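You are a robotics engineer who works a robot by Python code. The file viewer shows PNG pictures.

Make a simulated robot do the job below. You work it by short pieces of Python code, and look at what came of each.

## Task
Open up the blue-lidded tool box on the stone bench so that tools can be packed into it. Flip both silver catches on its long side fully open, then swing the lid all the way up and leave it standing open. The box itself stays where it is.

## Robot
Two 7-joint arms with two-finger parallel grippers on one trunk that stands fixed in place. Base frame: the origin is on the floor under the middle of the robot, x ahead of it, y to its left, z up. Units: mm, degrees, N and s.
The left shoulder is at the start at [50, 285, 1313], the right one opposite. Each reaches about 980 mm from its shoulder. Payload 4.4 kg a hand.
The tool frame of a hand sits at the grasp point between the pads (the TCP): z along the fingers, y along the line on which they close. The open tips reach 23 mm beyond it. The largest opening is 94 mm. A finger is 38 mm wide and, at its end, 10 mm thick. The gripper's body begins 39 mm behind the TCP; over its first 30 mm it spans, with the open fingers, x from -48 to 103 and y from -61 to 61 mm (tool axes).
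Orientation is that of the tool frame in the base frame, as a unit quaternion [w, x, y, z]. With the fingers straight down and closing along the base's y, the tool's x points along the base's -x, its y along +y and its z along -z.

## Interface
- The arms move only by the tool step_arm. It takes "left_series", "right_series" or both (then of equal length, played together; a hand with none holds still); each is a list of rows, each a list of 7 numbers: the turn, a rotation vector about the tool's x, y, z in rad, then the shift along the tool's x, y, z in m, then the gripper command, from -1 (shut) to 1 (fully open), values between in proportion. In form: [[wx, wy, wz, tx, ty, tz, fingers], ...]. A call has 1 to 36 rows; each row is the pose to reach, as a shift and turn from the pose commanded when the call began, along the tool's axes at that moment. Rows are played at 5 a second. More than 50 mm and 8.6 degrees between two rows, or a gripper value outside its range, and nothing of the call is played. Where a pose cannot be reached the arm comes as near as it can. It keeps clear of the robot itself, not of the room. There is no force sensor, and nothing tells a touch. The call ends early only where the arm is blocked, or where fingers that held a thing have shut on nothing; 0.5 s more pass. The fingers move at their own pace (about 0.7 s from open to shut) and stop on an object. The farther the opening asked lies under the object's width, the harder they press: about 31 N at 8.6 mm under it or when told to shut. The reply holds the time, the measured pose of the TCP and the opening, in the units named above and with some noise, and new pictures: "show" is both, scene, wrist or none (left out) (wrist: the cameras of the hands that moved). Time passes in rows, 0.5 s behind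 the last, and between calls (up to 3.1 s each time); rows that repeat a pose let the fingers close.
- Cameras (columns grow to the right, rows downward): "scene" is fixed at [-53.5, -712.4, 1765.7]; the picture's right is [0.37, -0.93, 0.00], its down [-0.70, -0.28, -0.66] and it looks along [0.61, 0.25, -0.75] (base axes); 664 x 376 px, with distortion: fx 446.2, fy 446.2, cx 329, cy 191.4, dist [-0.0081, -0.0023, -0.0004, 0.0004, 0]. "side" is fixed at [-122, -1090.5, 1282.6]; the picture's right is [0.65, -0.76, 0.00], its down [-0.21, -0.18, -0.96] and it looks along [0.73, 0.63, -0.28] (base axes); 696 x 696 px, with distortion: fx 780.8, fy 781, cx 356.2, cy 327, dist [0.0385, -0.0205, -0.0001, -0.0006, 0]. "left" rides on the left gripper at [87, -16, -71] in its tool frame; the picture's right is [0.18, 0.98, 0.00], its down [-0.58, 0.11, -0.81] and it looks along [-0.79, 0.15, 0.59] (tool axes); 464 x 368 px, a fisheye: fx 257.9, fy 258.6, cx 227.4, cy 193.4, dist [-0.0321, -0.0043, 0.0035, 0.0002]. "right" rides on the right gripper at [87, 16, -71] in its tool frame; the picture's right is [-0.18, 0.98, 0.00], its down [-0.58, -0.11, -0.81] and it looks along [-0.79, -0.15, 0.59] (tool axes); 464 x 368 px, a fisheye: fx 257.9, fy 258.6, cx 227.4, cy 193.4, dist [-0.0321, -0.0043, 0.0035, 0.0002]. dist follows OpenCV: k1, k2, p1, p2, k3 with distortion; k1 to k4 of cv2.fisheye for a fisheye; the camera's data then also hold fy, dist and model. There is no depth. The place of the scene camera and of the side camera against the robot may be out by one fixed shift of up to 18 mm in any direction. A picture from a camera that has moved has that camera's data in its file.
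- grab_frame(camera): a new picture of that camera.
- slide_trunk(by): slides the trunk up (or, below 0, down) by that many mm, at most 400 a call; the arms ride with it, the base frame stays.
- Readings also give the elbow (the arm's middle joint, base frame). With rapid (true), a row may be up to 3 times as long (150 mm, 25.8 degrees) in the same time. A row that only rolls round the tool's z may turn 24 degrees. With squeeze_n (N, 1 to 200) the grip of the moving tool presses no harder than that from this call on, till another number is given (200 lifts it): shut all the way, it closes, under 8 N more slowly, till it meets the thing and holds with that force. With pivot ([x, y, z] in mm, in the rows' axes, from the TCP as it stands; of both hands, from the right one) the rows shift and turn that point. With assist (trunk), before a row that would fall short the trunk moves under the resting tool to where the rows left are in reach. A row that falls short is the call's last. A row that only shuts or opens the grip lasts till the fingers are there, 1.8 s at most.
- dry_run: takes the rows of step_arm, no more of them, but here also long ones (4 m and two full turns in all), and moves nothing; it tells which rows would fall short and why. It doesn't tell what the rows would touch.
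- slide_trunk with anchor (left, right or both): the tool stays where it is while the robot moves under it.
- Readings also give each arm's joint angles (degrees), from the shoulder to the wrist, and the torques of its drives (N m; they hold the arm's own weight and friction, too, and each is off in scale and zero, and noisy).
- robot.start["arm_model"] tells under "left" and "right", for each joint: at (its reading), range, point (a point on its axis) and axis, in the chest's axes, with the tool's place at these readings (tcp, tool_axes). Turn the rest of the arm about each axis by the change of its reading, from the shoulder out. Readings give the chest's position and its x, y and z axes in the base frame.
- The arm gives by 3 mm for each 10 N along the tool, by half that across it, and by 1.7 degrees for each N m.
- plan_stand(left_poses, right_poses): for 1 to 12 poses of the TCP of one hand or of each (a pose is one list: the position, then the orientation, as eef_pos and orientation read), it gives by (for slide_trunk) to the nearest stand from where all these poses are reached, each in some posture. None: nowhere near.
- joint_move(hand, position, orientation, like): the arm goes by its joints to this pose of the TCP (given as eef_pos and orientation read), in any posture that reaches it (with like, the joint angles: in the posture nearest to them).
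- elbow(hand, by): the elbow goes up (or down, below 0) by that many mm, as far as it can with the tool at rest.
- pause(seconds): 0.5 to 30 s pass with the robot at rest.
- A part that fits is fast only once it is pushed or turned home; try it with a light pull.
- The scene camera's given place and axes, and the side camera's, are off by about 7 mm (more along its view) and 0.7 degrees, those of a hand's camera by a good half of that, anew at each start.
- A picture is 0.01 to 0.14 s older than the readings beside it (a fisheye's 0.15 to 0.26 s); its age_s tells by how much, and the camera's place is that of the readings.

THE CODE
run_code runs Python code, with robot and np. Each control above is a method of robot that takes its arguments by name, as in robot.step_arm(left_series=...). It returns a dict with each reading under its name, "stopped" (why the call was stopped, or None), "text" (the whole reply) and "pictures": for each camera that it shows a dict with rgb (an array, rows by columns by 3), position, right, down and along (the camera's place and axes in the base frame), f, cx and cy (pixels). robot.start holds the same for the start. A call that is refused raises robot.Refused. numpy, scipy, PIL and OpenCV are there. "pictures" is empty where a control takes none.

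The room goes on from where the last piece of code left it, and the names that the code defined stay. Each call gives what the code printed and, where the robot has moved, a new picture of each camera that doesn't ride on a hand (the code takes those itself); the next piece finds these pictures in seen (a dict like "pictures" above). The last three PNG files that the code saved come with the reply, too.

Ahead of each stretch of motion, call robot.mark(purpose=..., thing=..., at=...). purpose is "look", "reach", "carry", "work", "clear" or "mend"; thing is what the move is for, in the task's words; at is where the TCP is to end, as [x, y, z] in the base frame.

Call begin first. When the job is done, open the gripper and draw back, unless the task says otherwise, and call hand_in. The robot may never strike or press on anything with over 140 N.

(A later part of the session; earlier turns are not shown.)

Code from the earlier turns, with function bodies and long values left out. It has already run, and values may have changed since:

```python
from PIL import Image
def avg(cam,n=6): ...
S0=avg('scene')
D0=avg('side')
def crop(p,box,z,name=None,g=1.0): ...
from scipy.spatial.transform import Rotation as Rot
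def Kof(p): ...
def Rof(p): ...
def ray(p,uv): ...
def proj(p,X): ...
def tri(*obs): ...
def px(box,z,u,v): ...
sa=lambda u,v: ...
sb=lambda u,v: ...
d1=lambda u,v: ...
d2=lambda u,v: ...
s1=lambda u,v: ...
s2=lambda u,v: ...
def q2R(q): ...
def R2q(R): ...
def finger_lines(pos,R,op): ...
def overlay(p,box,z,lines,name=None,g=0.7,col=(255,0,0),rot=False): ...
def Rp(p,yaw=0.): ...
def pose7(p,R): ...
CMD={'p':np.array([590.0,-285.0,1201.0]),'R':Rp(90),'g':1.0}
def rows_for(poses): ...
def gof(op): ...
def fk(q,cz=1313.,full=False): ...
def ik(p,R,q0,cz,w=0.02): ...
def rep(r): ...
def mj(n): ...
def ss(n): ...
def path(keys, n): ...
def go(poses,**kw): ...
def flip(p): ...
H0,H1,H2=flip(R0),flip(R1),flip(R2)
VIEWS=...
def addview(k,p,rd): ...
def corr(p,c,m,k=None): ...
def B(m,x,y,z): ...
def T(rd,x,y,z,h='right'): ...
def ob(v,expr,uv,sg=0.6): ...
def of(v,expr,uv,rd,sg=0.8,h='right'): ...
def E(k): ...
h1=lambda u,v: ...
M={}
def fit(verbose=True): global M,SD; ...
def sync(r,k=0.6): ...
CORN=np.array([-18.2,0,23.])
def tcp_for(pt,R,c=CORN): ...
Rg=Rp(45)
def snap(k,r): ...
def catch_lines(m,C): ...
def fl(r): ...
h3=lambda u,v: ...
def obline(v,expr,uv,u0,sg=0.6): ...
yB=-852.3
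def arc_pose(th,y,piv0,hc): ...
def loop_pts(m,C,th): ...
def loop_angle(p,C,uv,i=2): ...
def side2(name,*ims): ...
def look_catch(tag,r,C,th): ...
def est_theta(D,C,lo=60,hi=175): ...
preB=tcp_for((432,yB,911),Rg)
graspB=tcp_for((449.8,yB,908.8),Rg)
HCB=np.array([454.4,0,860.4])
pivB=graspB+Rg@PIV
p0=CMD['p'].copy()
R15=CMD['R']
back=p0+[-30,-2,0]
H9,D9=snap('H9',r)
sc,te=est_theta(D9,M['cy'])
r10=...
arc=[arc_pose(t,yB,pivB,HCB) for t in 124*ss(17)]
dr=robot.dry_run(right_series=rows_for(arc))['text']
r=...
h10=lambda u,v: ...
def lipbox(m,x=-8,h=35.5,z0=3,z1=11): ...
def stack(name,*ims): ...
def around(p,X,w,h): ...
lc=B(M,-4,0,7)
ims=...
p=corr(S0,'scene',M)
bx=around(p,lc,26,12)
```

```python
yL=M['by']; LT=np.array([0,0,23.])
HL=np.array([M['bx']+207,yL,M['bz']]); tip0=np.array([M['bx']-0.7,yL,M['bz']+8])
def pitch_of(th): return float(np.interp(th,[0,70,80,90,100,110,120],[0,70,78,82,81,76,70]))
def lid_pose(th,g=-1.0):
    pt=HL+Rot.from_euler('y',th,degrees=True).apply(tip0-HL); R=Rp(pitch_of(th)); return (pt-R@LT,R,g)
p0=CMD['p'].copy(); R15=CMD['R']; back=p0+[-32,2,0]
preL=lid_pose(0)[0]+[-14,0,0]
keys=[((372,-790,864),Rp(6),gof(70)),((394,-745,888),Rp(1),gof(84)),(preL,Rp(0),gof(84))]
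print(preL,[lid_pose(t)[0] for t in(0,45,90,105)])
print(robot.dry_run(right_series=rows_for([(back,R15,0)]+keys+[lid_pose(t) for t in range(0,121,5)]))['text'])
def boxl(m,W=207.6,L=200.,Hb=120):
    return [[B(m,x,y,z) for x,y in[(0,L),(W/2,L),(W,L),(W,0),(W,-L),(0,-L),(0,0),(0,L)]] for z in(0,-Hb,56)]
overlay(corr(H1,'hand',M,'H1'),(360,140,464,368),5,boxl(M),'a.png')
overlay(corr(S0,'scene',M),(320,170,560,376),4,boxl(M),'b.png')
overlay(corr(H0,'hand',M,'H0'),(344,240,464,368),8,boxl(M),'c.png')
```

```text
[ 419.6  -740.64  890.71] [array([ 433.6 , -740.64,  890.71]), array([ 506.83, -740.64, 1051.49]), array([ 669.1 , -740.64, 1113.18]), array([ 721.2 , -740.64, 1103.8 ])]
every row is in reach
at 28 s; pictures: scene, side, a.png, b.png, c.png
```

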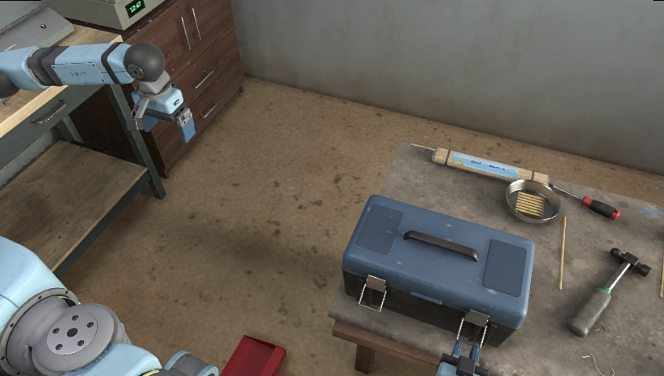

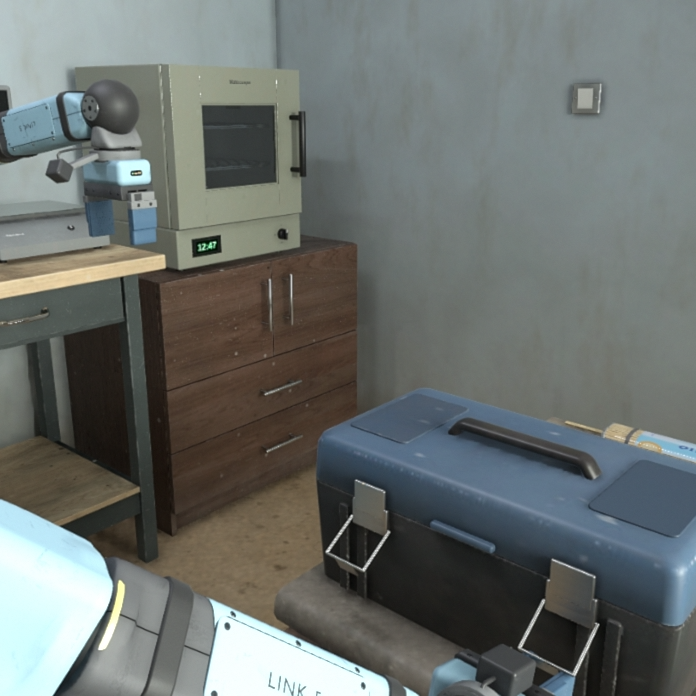

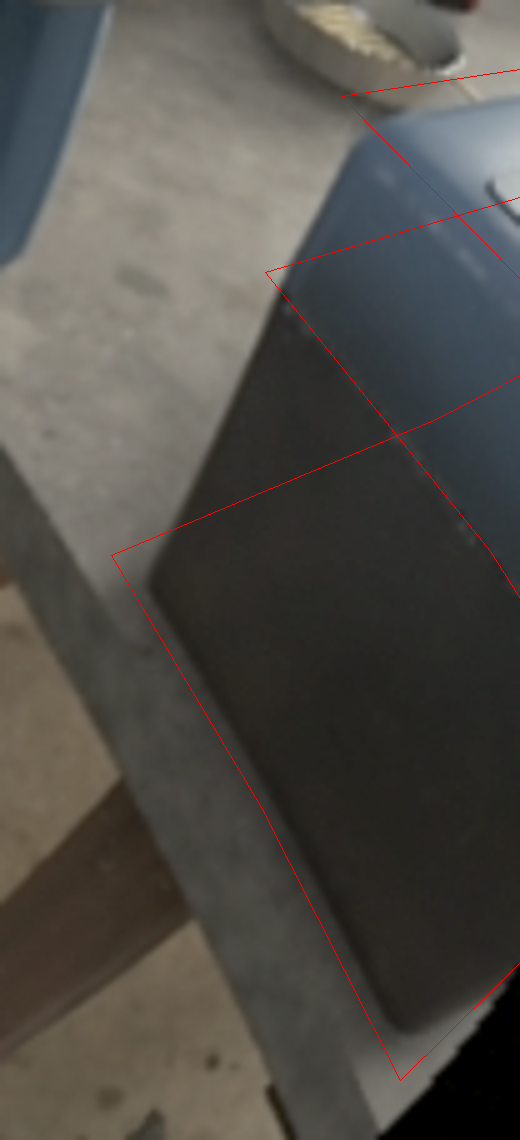

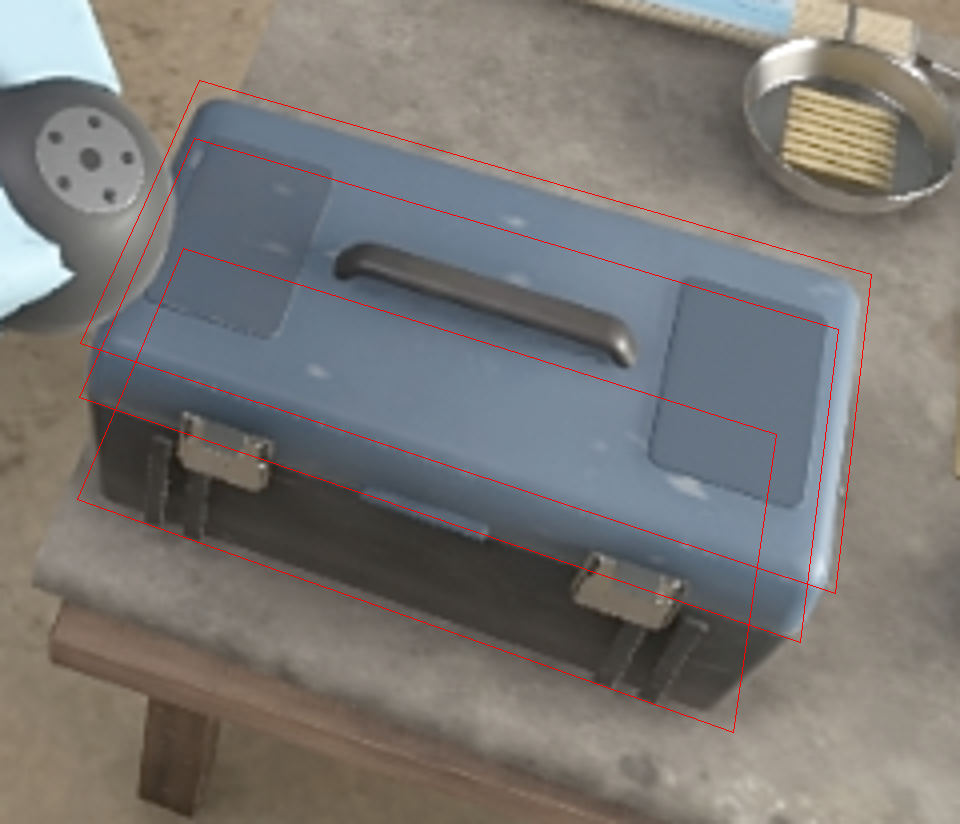

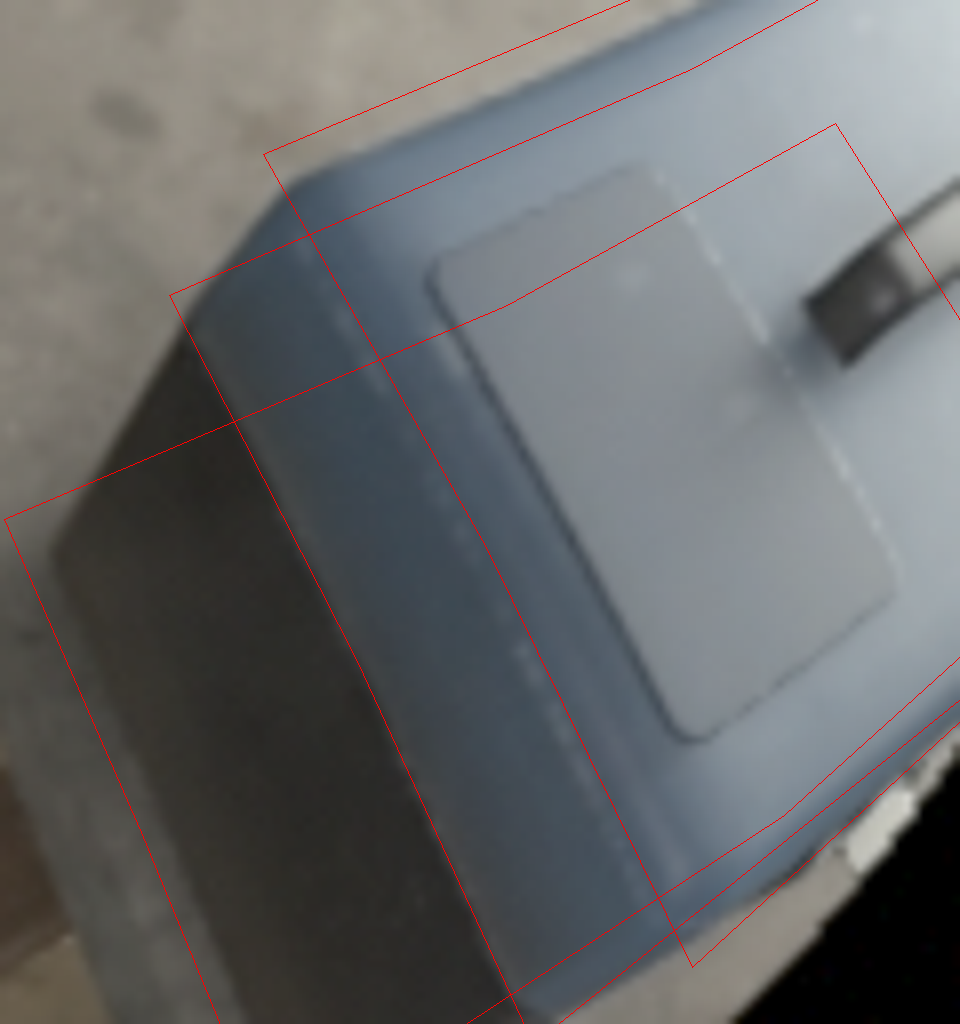

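```python
robot.mark(purpose='clear',thing='far silver catch',at=[float(v) for v in back])
CMD['g']=gof(42)
r=go([(p0,R15,gof(42))]+path([(back,R15,gof(42))],4))
D12=avg('side',3); print('loops',est_theta(D12,M['cy']),est_theta(D12,-M['cy']))
sync(r,0.6)
robot.mark(purpose='reach',thing='front lip of the blue lid',at=[float(v) for v in lid_pose(0)[0]])
ps=path(keys,11)
for p,R,g in ps: print(p,p+R@CORN,round(47*(g+1)))
r=go(ps); r13=r
H13,D13=snap('H13',r)
overlay(corr(H13,'hand',M),(90,110,390,300),4,lipbox(M,-7,35,4,12)+fl(r),'a.png')
crop(H13,(0,60,464,330),3,'b.png',0.7)
```

```text
t 30.1 stop None pos [366.0, -849.9, 817.1] err [-0.39  0.4   1.16] roterr [ 0.23 -0.05 -0.11] open 41.8
  q [83.7, 106.8, -124.5, 83.4, 46.9, 34.3, 38.5] tau [0.52, 3.65, 10.59, -3.97, 0.1, 1.16, -0.06] elbow [-53.2, -692.7, 1113.6] chest [0.6, 0.1, 1112.9]
loops (230.96, 121.0) (143.02, 122.0)
[ 366.3  -847.46  819.  ] [ 393.13 -847.51  830.84] 43
[ 366.7  -840.28  825.46] [ 393.28 -840.33  837.86] 47
[ 367.42 -829.33  835.06] [ 393.61 -829.37  848.27] 53
[ 368.67 -815.05  846.69] [ 394.34 -815.07  860.89] 59
[ 370.84 -797.57  859.2 ] [ 395.88 -797.58  874.47] 67
[ 374.39 -777.3   871.34] [ 398.84 -777.3   887.55] 73
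[ 380.96 -758.37  881.27] [ 404.87 -758.37  898.27] 79
[ 391.83 -746.19  887.39] [ 415.22 -746.19  905.08] 83
[ 405.18 -741.83  889.77] [ 428.35 -741.83  907.76] 84
[ 415.66 -740.85  890.5 ] [ 438.7  -740.85  908.65] 84
[ 419.6  -740.64  890.71] [ 442.6  -740.64  908.91] 84
t 32.5 stop None pos [420.9, -740.1, 890.9] err [1.3  0.54 0.19] roterr [-0.08  0.4  -0.24] open 83.8
  q [104.3, 114.1, -129.8, 102.2, 61.2, 25.0, 14.9] tau [-1.11, -4.01, 12.52, 1.92, -0.12, 1.34, -0.08] elbow [-97.4, -673.5, 1060.3] chest [0.7, 0.2, 1113.6]
at 33 s; pictures: scene, side, a.png, b.png
```

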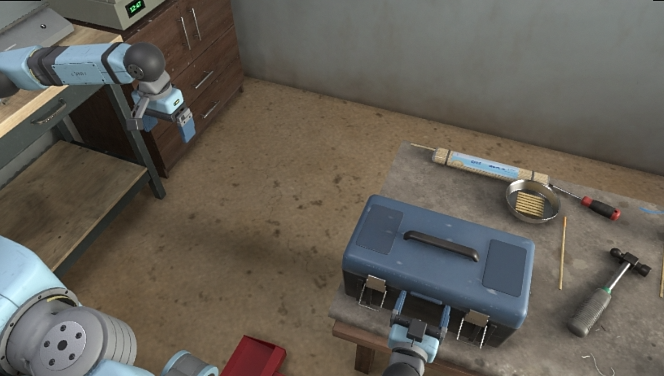

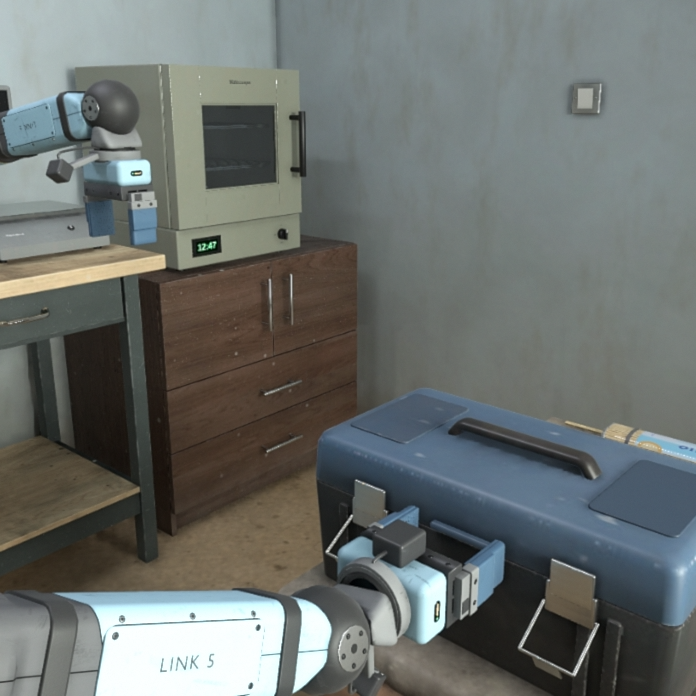

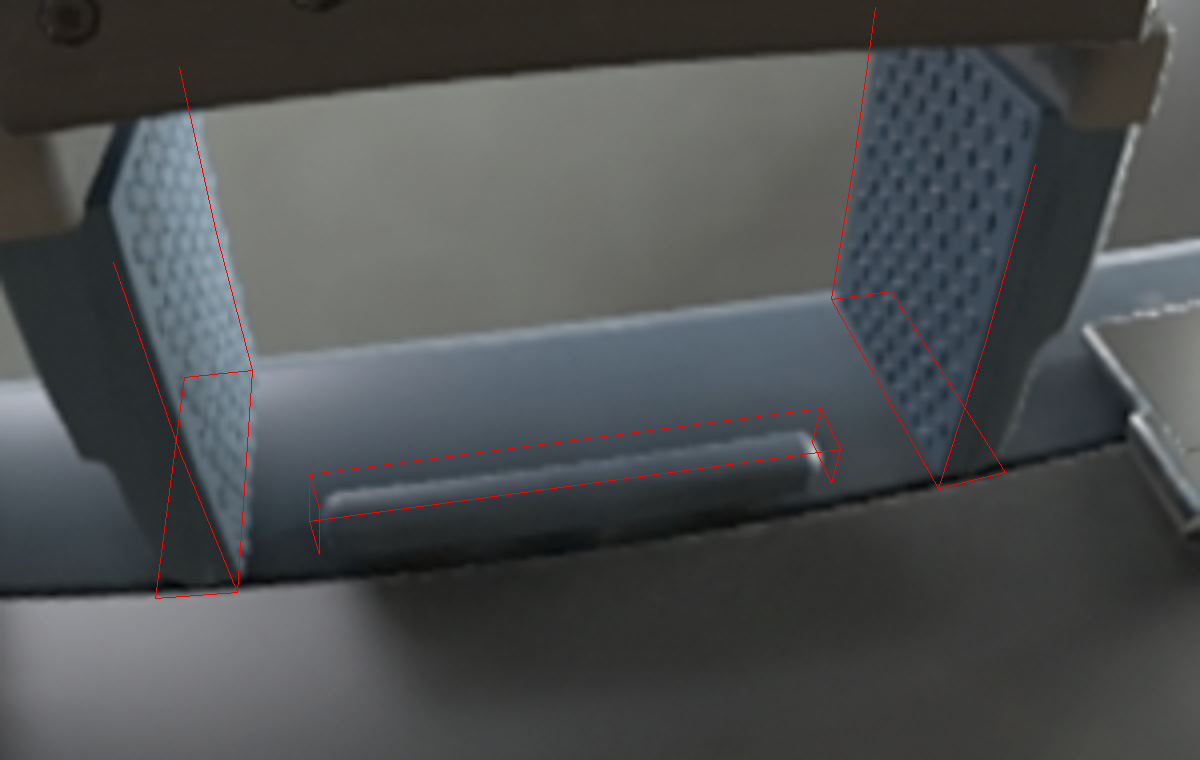

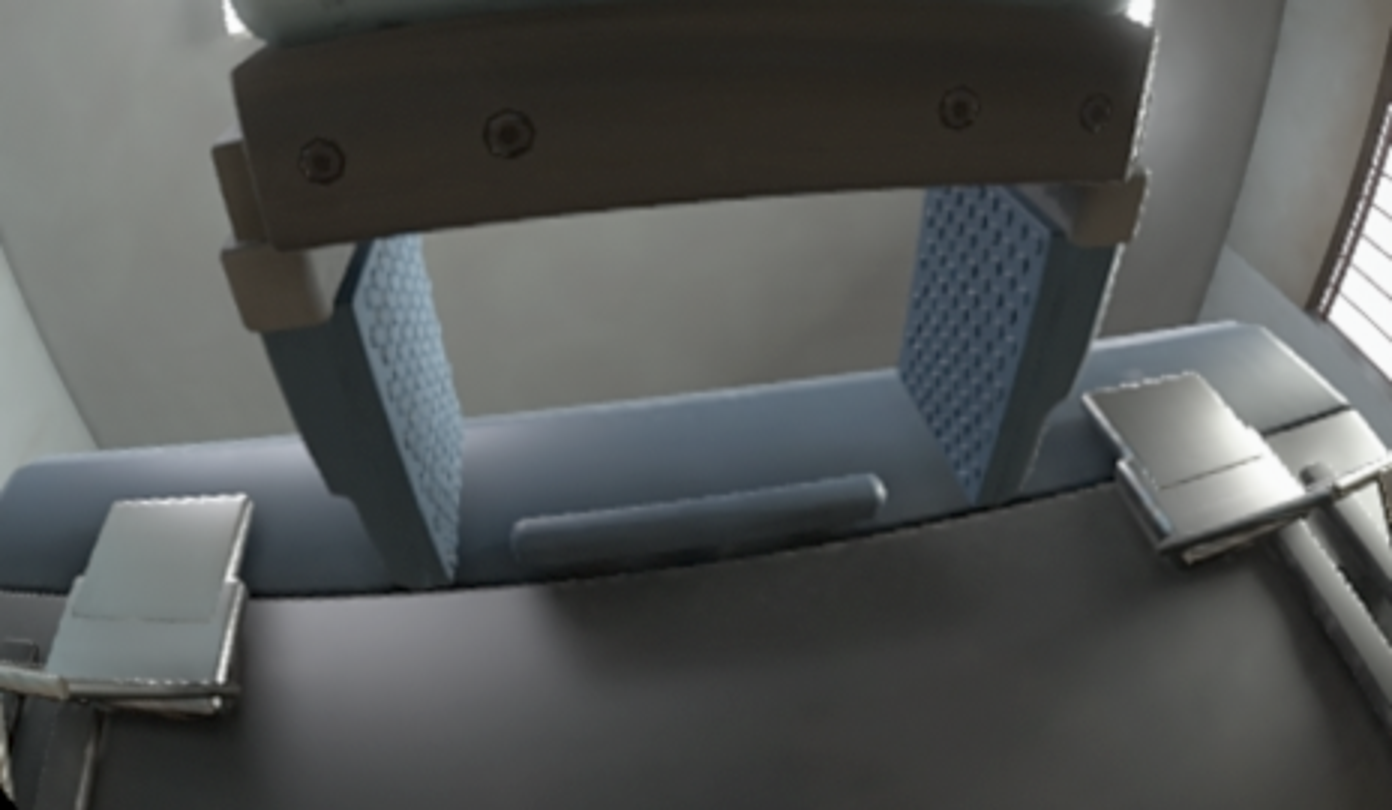

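```python
h13=lambda u,v:px((0,60),3,u,v)
for k,uv in {'A lever TL':(117,504),'A lever TR':(244,497),'A shoulder R':(230,582),'A shoulder L':(78,579),'B lever TL':(1087,397),'B lever TR':(1197,374),'B shoulder L':(1121,463),'B shoulder R':(1250,430)}.items(): ob('H13',E(k),h13(*uv),0.8)
for uv,u in[(px((90,110),4,100,596),60),(px((90,110),4,330,579),35),(px((90,110),4,880,498),-40),(px((90,110),4,1100,447),-80)]: obline('H13','0,U,0.3',uv,u)
for uv,u in[(px((14,227),10,100,234),50),(px((14,227),10,1080,212),-40),(h10(1040,518),-160)]: obline('H10','0,U,0.3',uv,u)
fit(False)
print({k:(round(M[k],1),round(SD[k],1)) for k in('bx','by','bz','yaw','xp','px0','px1','pz','fz','H13t0','H13t1','H13t2')})
pc=corr(H13,'hand',M,'H13'); print('view offset',pc['position']-corr(H13,'hand',M)['position'])
overlay(pc,(90,110,390,300),4,lipbox(M,-7,35,4,12),'a.png')
overlay(corr(D13,'side',M),(380,490,520,610),8,lipbox(M,-7,35,4,12)+fl(r13),'b.png')
S13=avg('scene',4)
overlay(corr(S13,'scene',M),(385,280,460,335),15,lipbox(M,-7,35,4,12)+fl(r13),'c.png')
```

```text
{'bx': (np.float64(458.0), np.float64(0.8)), 'by': (np.float64(-740.4), np.float64(0.4)), 'bz': (np.float64(883.2), np.float64(0.7)), 'yaw': (np.float64(0.1), np.float64(0.1)), 'xp': (np.float64(-4.6), np.float64(0.3)), 'px0': (np.float64(40.0), np.float64(1.0)), 'px1': (np.float64(167.6), np.float64(1.3)), 'pz': (np.float64(57.7), np.float64(0.7)), 'fz': (np.float64(22.2), np.float64(0.7)), 'H13t0': (np.float64(0.3), np.float64(0.4)), 'H13t1': (np.float64(-0.6), np.float64(0.6)), 'H13t2': (np.float64(-2.3), np.float64(0.9))}
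view offset [-1.9  -0.02 -1.51]
at 33 s; pictures: a.png, b.png, c.png
```

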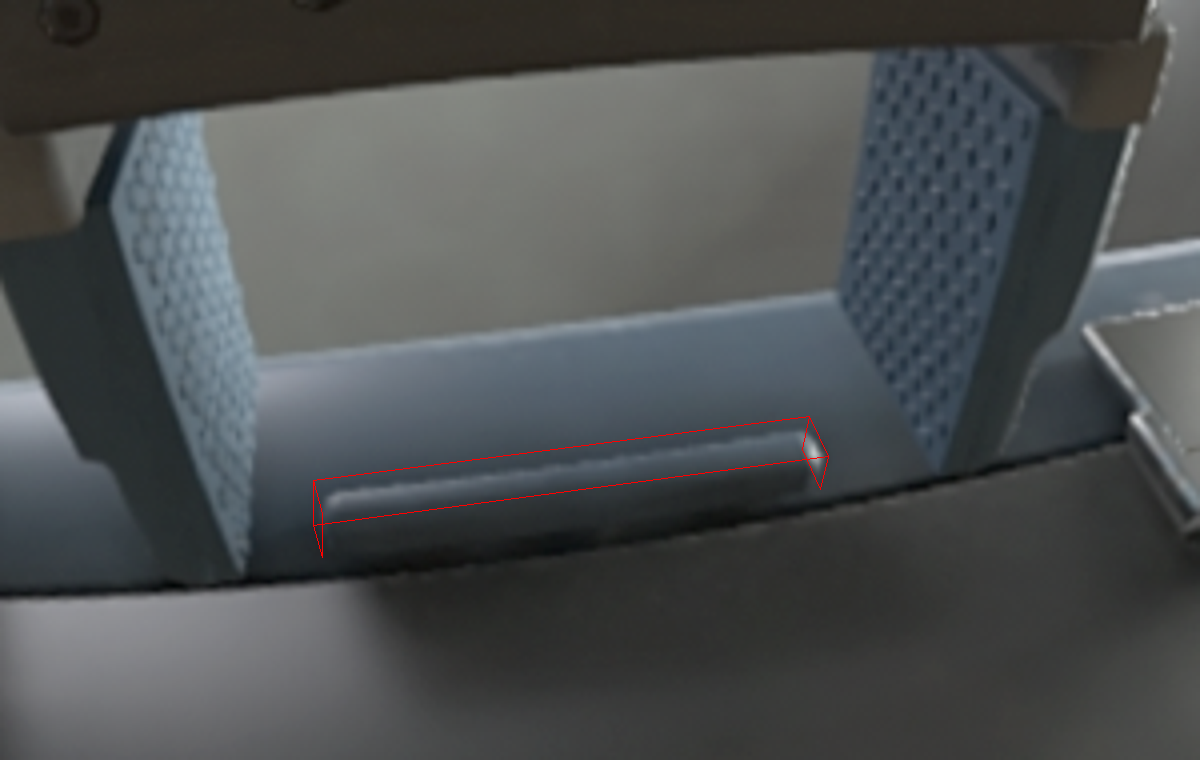

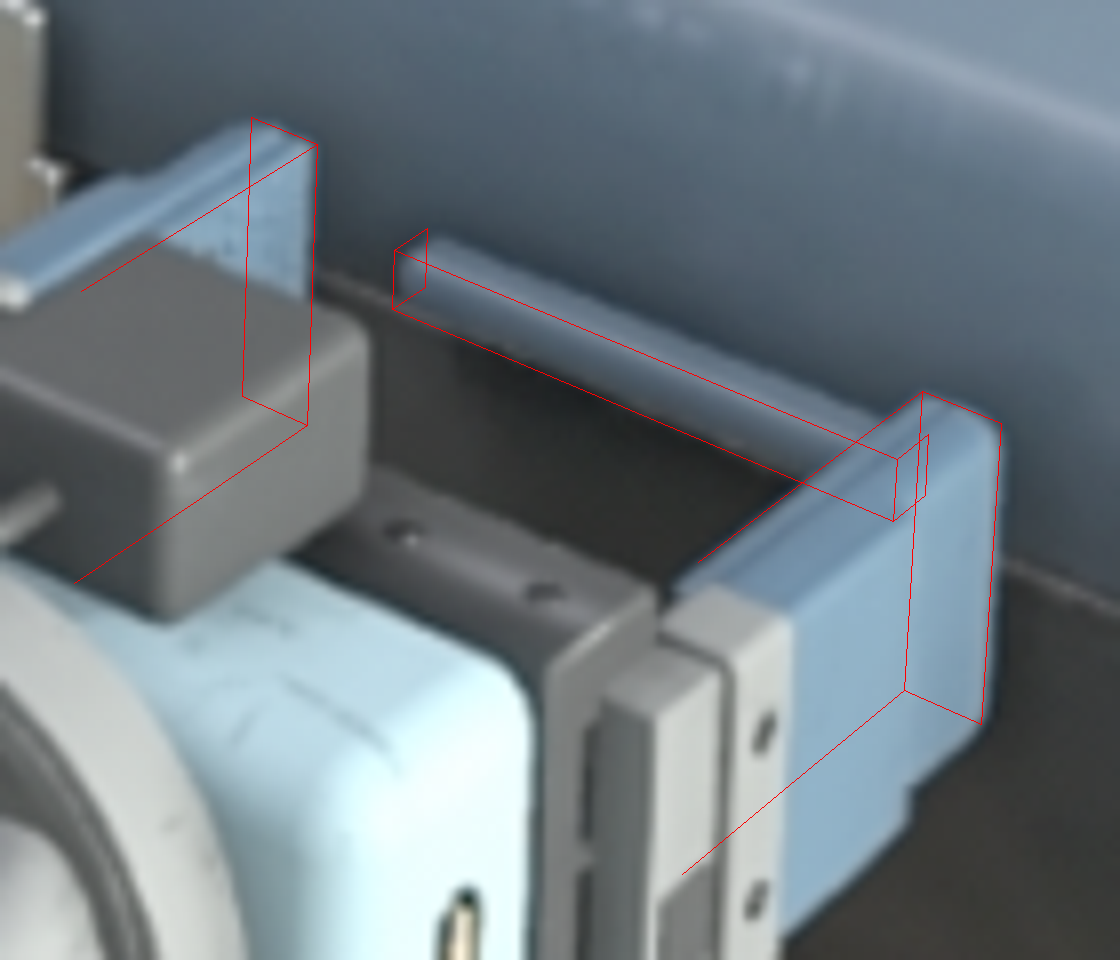

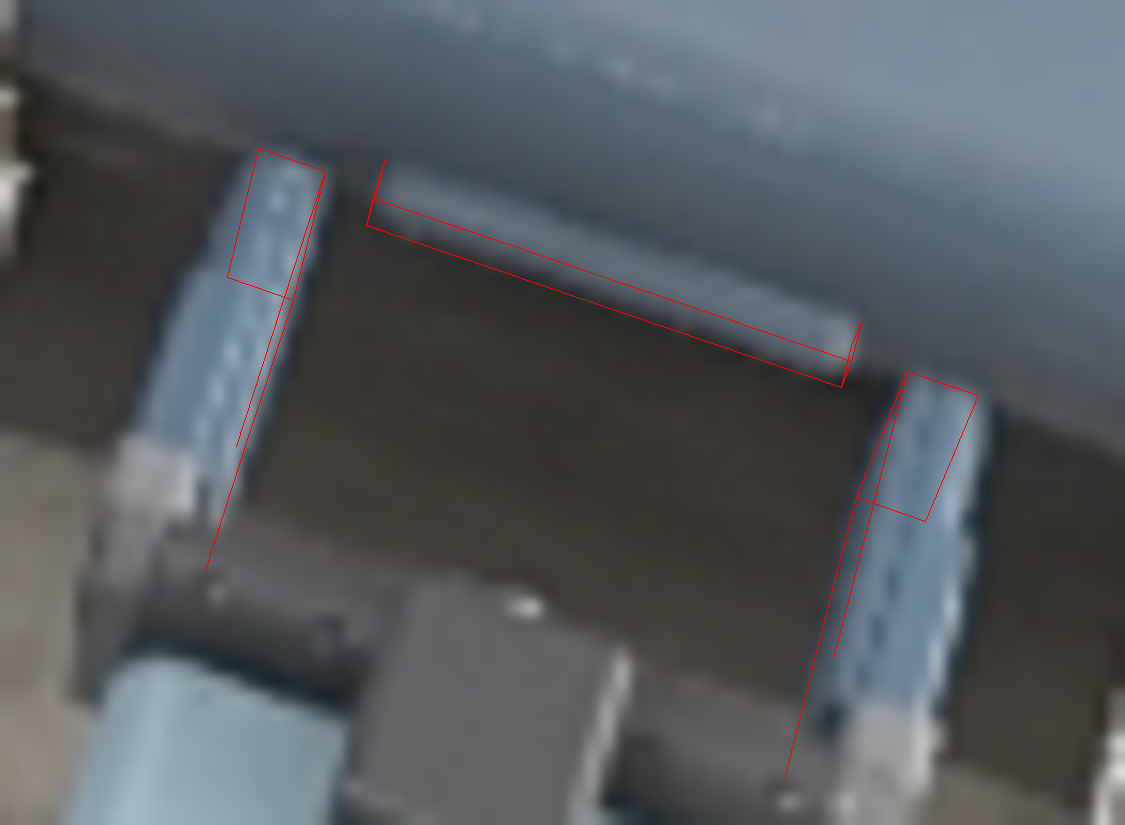

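```python
sync(r13,0.4); print(CMD['p'])
yL=-740.4; HL=np.array([458+206.5,yL,883.2]); tip0=np.array([458.0,yL,891.0])
gL=lid_pose(0)[0]; print(gL)
r=go(path([(gL,Rp(0),gof(80))],4)+[(gL,Rp(0),-1.0)],squeeze_n=200); r14=r
H14,D14=snap('H14',r); S14=avg('scene',4)
overlay(corr(H14,'hand',M),(90,100,390,290),4,[],'a.png')
overlay(corr(D14,'side',M),(380,490,520,610),8,[],'b.png')
overlay(corr(S14,'scene',M),(385,275,460,330),15,[],'c.png')
```

```text
[ 420.12 -740.43  890.78]
[ 435.  -740.4  891. ]
t 34.7 stop None pos [432.6, -739.9, 889.5] err [-2.4  0.5 -1.5] roterr [0. 0. 0.] open 70.0
  q [106.0, 112.3, -131.3, 101.0, 62.9, 25.3, 13.8] tau [-1.33, -6.04, 12.6, 1.96, -0.77, 2.5, 0.73] elbow [-87.0, -677.6, 1060.5] chest [0.4, 0.1, 1113.6]
at 35 s; pictures: scene, side, a.png, b.png, c.png
```

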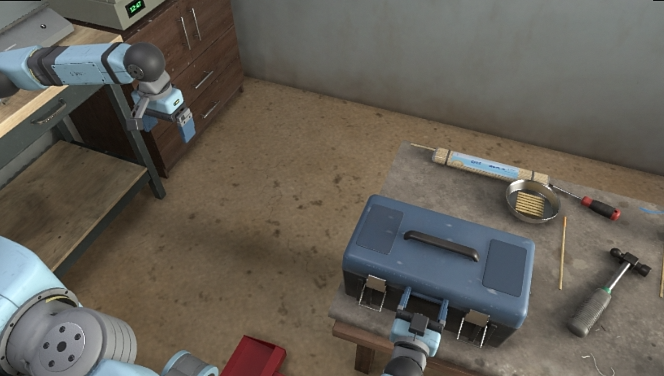

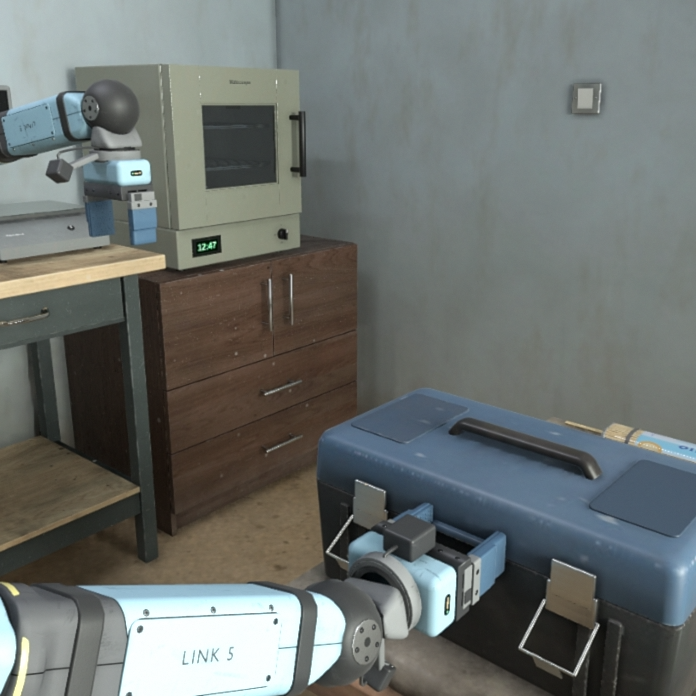

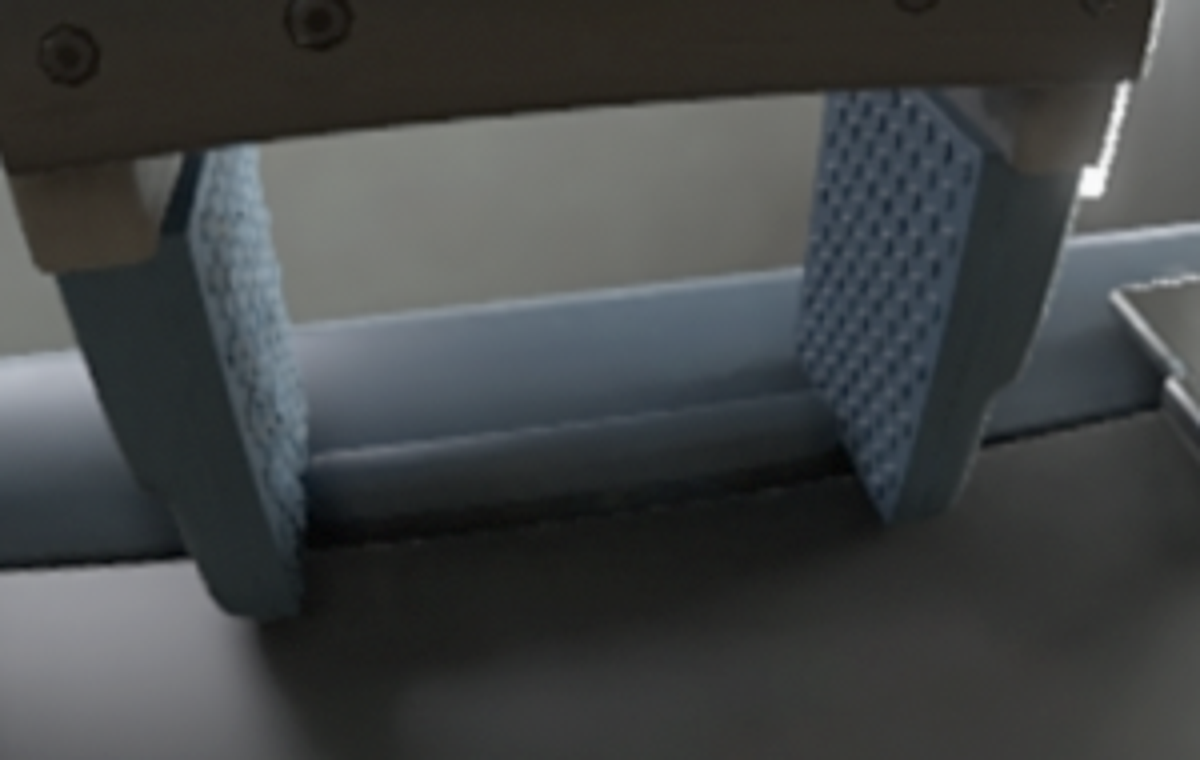

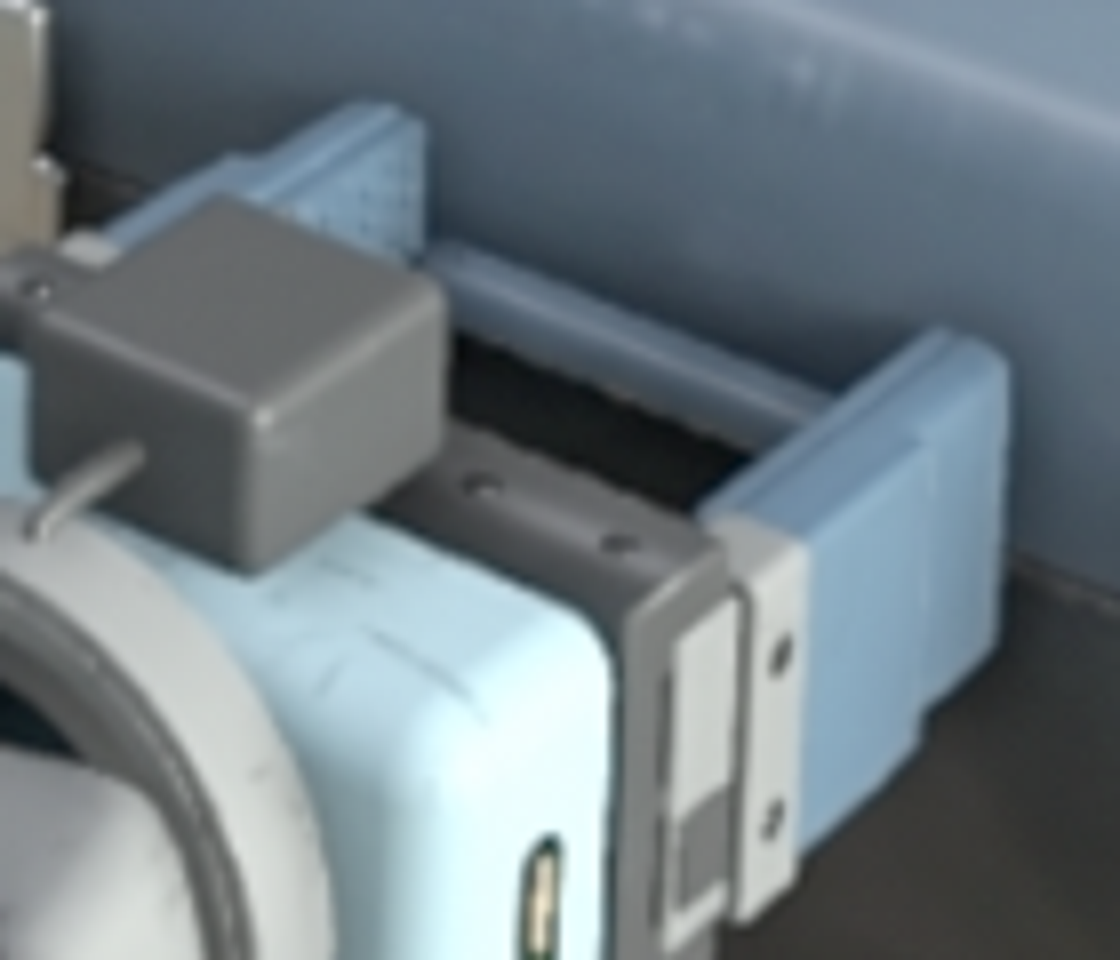

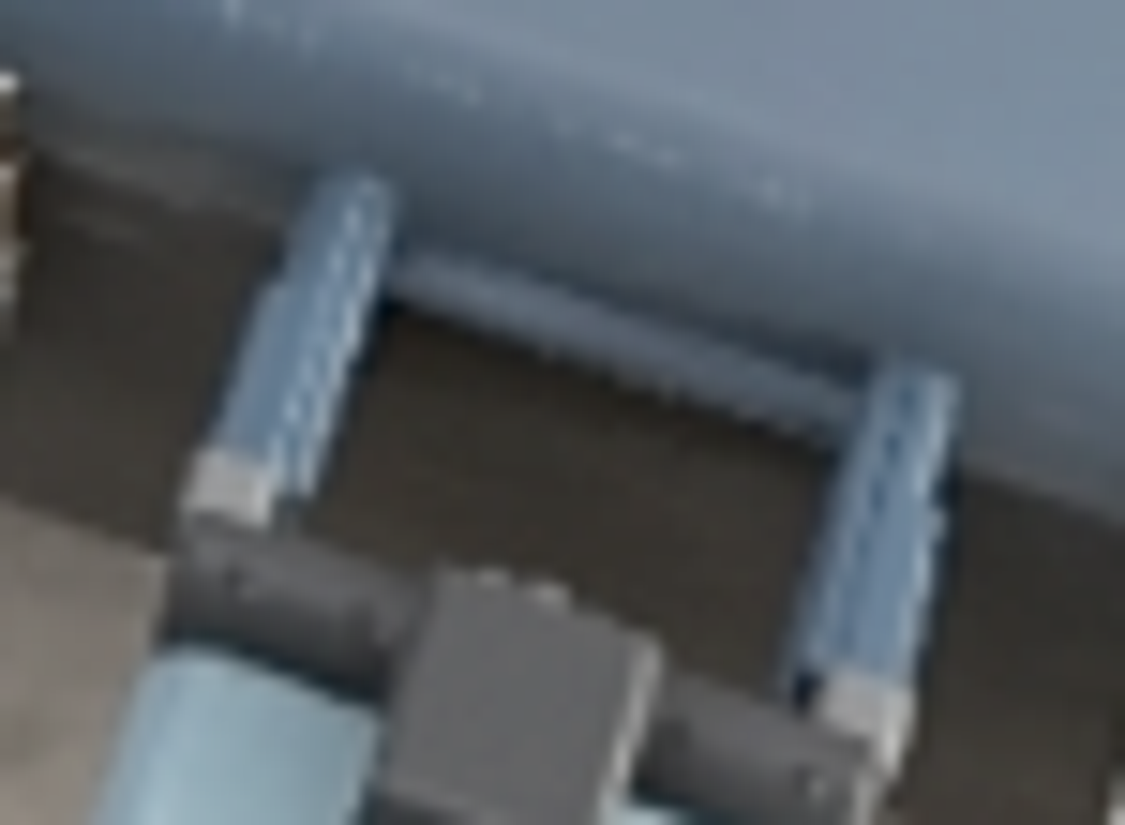

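```python
tip0=np.array([456.5,yL,890.3])
robot.mark(purpose='work',thing='blue lid: swing it up',at=[float(v) for v in lid_pose(100)[0]])
r=go([lid_pose(t) for t in 32*ss(10)]); r15=r
H15,D15=snap('H15',r); S15=avg('scene',4)
def Lp(m,th,x,y,z,hx=206.5,hz=0.):
    v=Rot.from_euler('y',th,degrees=True).apply([x-hx,0,z-hz]); return B(m,hx+v[0],y,hz+v[2])
def lid_lines(m,th,**k):
    l=[[Lp(m,th,m['xp'],C+a*m['hl'],m[z],**k) for a,z in[(1,'zl0'),(1,'zl'),(-1,'zl'),(-1,'zl0'),(1,'zl0')]] for C in(m['cy'],-m['cy'])]
    l+=[[Lp(m,t,x,y,0,**k) for x,y in[(0,200),(206.5,200),(206.5,-200),(0,-200),(0,200)]] for t in(0,th)]
    return l
overlay(corr(H15,'hand',M),(90,100,390,290),4,[],'a.png')
overlay(corr(D15,'side',M),(300,280,696,660),3,lid_lines(M,32),'b.png')
overlay(corr(S15,'scene',M),(320,150,580,376),4,lid_lines(M,32),'c.png')
```

```text
t 37.2 stop None pos [470.2, -739.9, 1011.9] err [-2.16  0.5   0.27] roterr [ 0.16  0.1  -0.04] open 69.5
  q [15.1, 121.2, -49.1, 103.9, 33.6, 10.3, 76.9] tau [6.58, 18.33, 12.49, -5.77, -0.04, 1.02, -0.27] elbow [9.3, -652.7, 1313.5] chest [-1.2, -1.5, 1113.9]
at 37 s; pictures: scene, side, a.png, b.png, c.png
```

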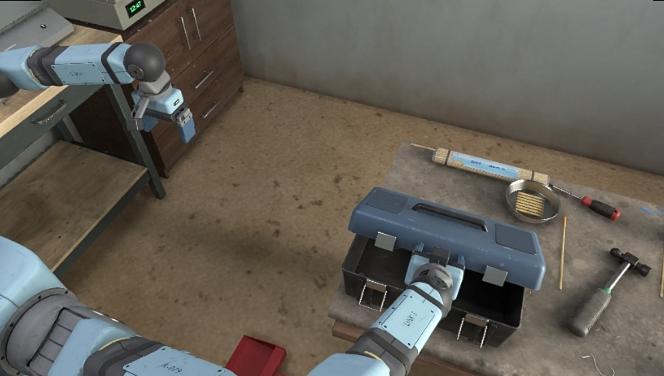

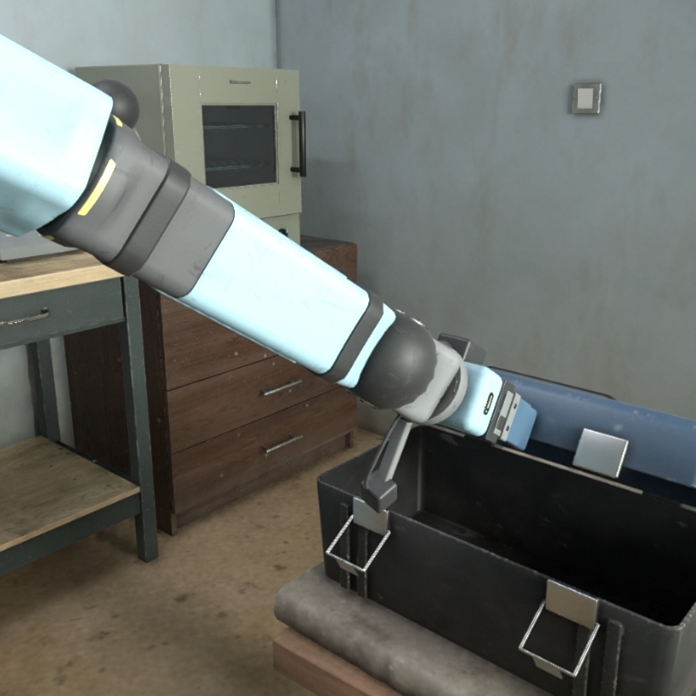

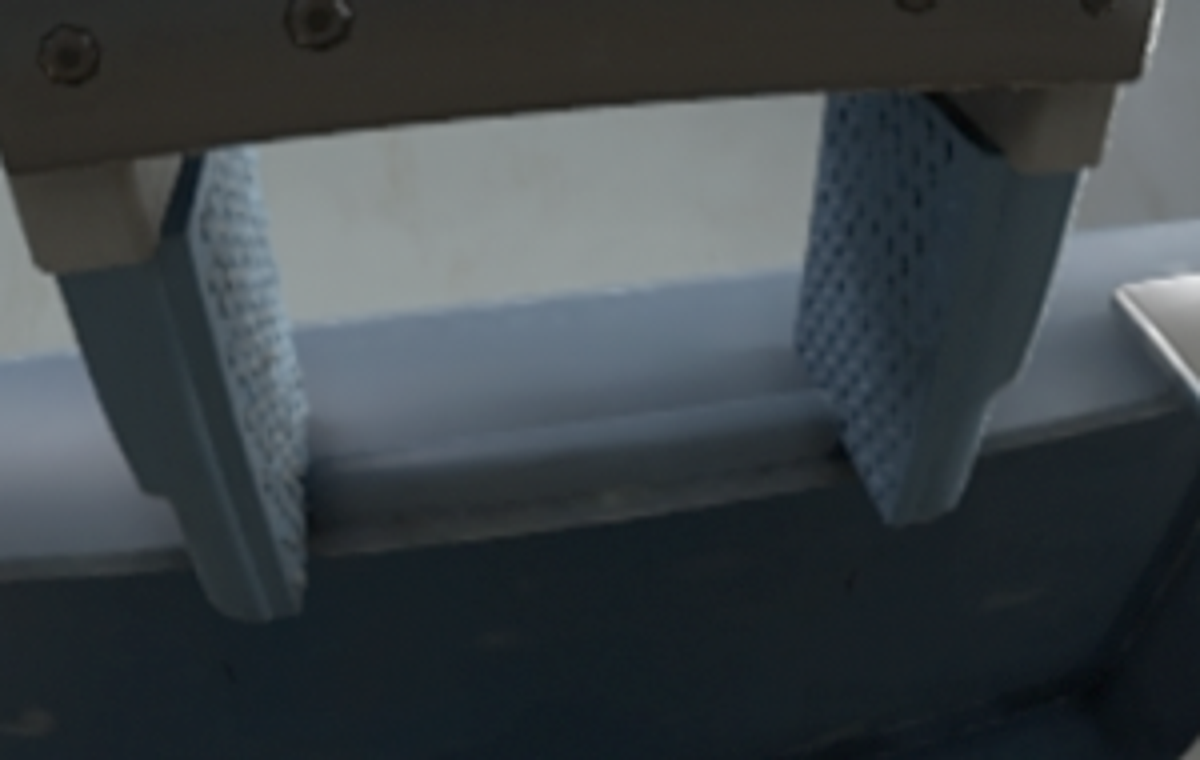

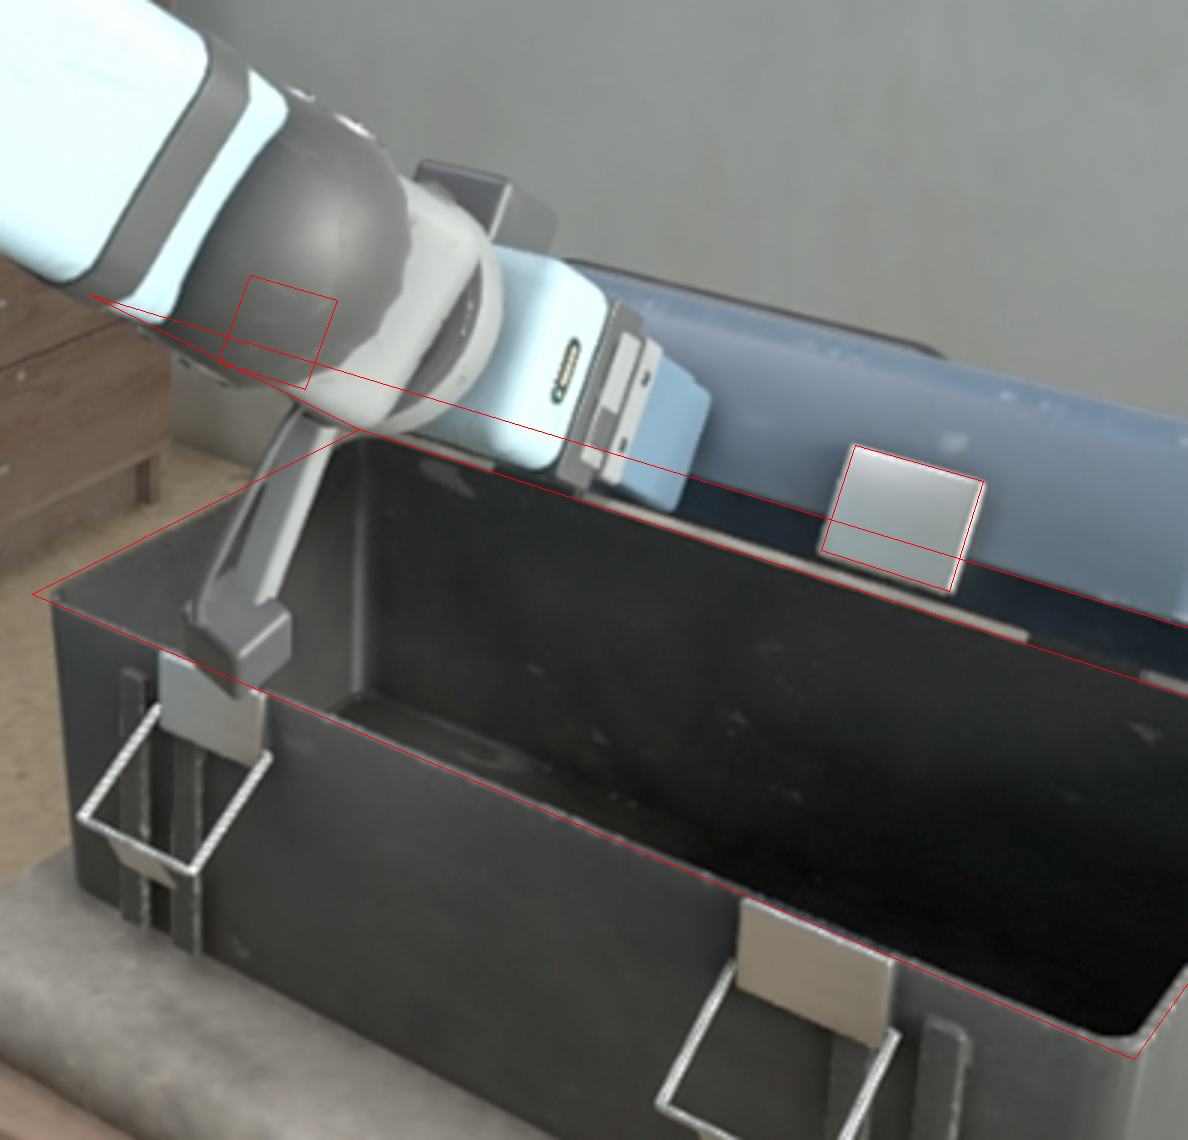

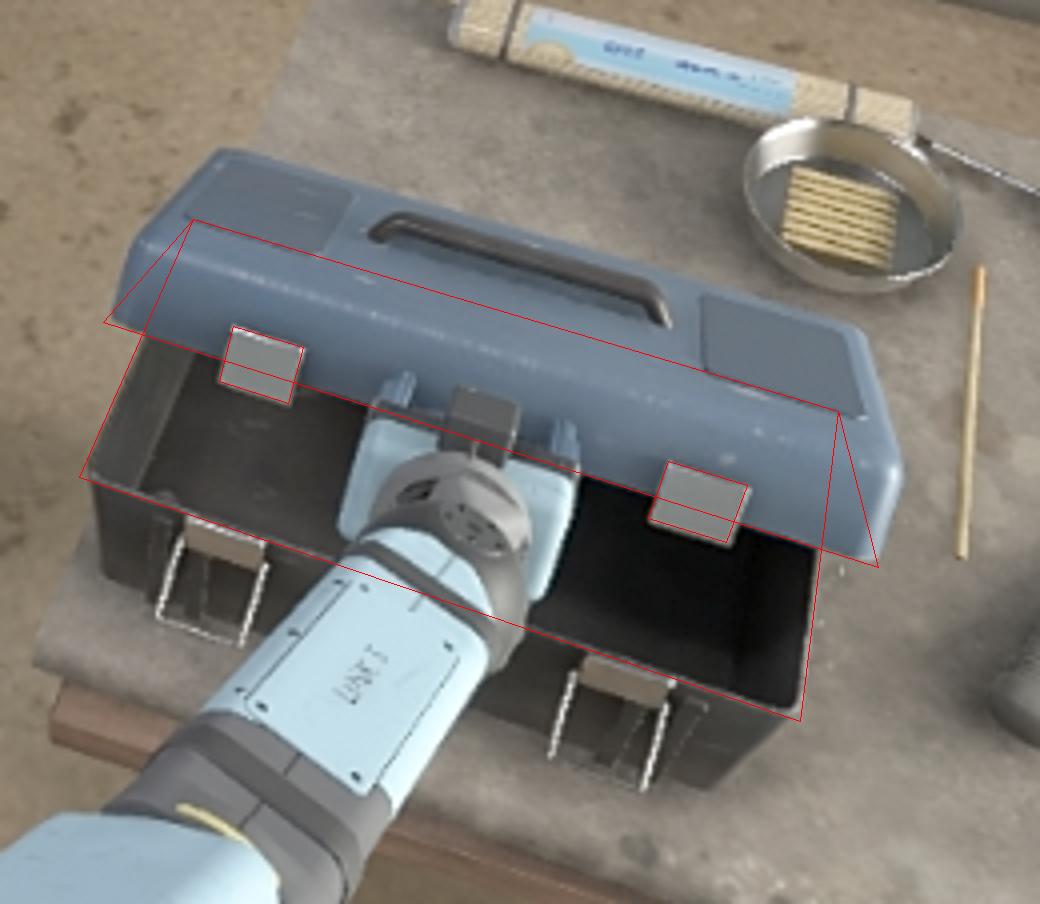

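```python
HL=np.array([458+208.3,yL,883.5]); LT=np.array([7.0,0,23.]); tip0=np.array([456.0,yL,883.3])
def pitch_of(th): return float(np.interp(th,[0,72,80,90,100,110,120],[0,72,79,84,82,76,70]))
arc=[lid_pose(t) for t in 32+(90-32)*ss(15)]
print(arc[0][0],CMD['p'])
dr=robot.dry_run(right_series=rows_for(arc+[lid_pose(t) for t in range(94,123,4)]))['text'];print(dr)
if dr.startswith('every'):
    r=go(arc); r16=r
    H16,D16=snap('H16',r); S16=avg('scene',4)
    overlay(corr(H16,'hand',M),(90,100,390,290),4,[],'a.png')
    overlay(corr(D16,'side',M),(300,150,696,560),3,lid_lines(M,90,hx=208.3),'b.png')
    overlay(corr(S16,'scene',M),(320,80,620,376),3.5,lid_lines(M,90,hx=208.3),'c.png')
```

```text
[ 473.74 -740.4  1015.39] [ 472.36 -740.4  1011.63]
right hand would fall short: row 23 (row 23: joint 1, 2 at its end (1 is at the shoulder); short by 10.0 mm and 0.0 degrees; another posture of the arm reaches the last pose; with assist the robot looks for a place from which the rows are in reach)
at 37 s; pictures: scene, side
```

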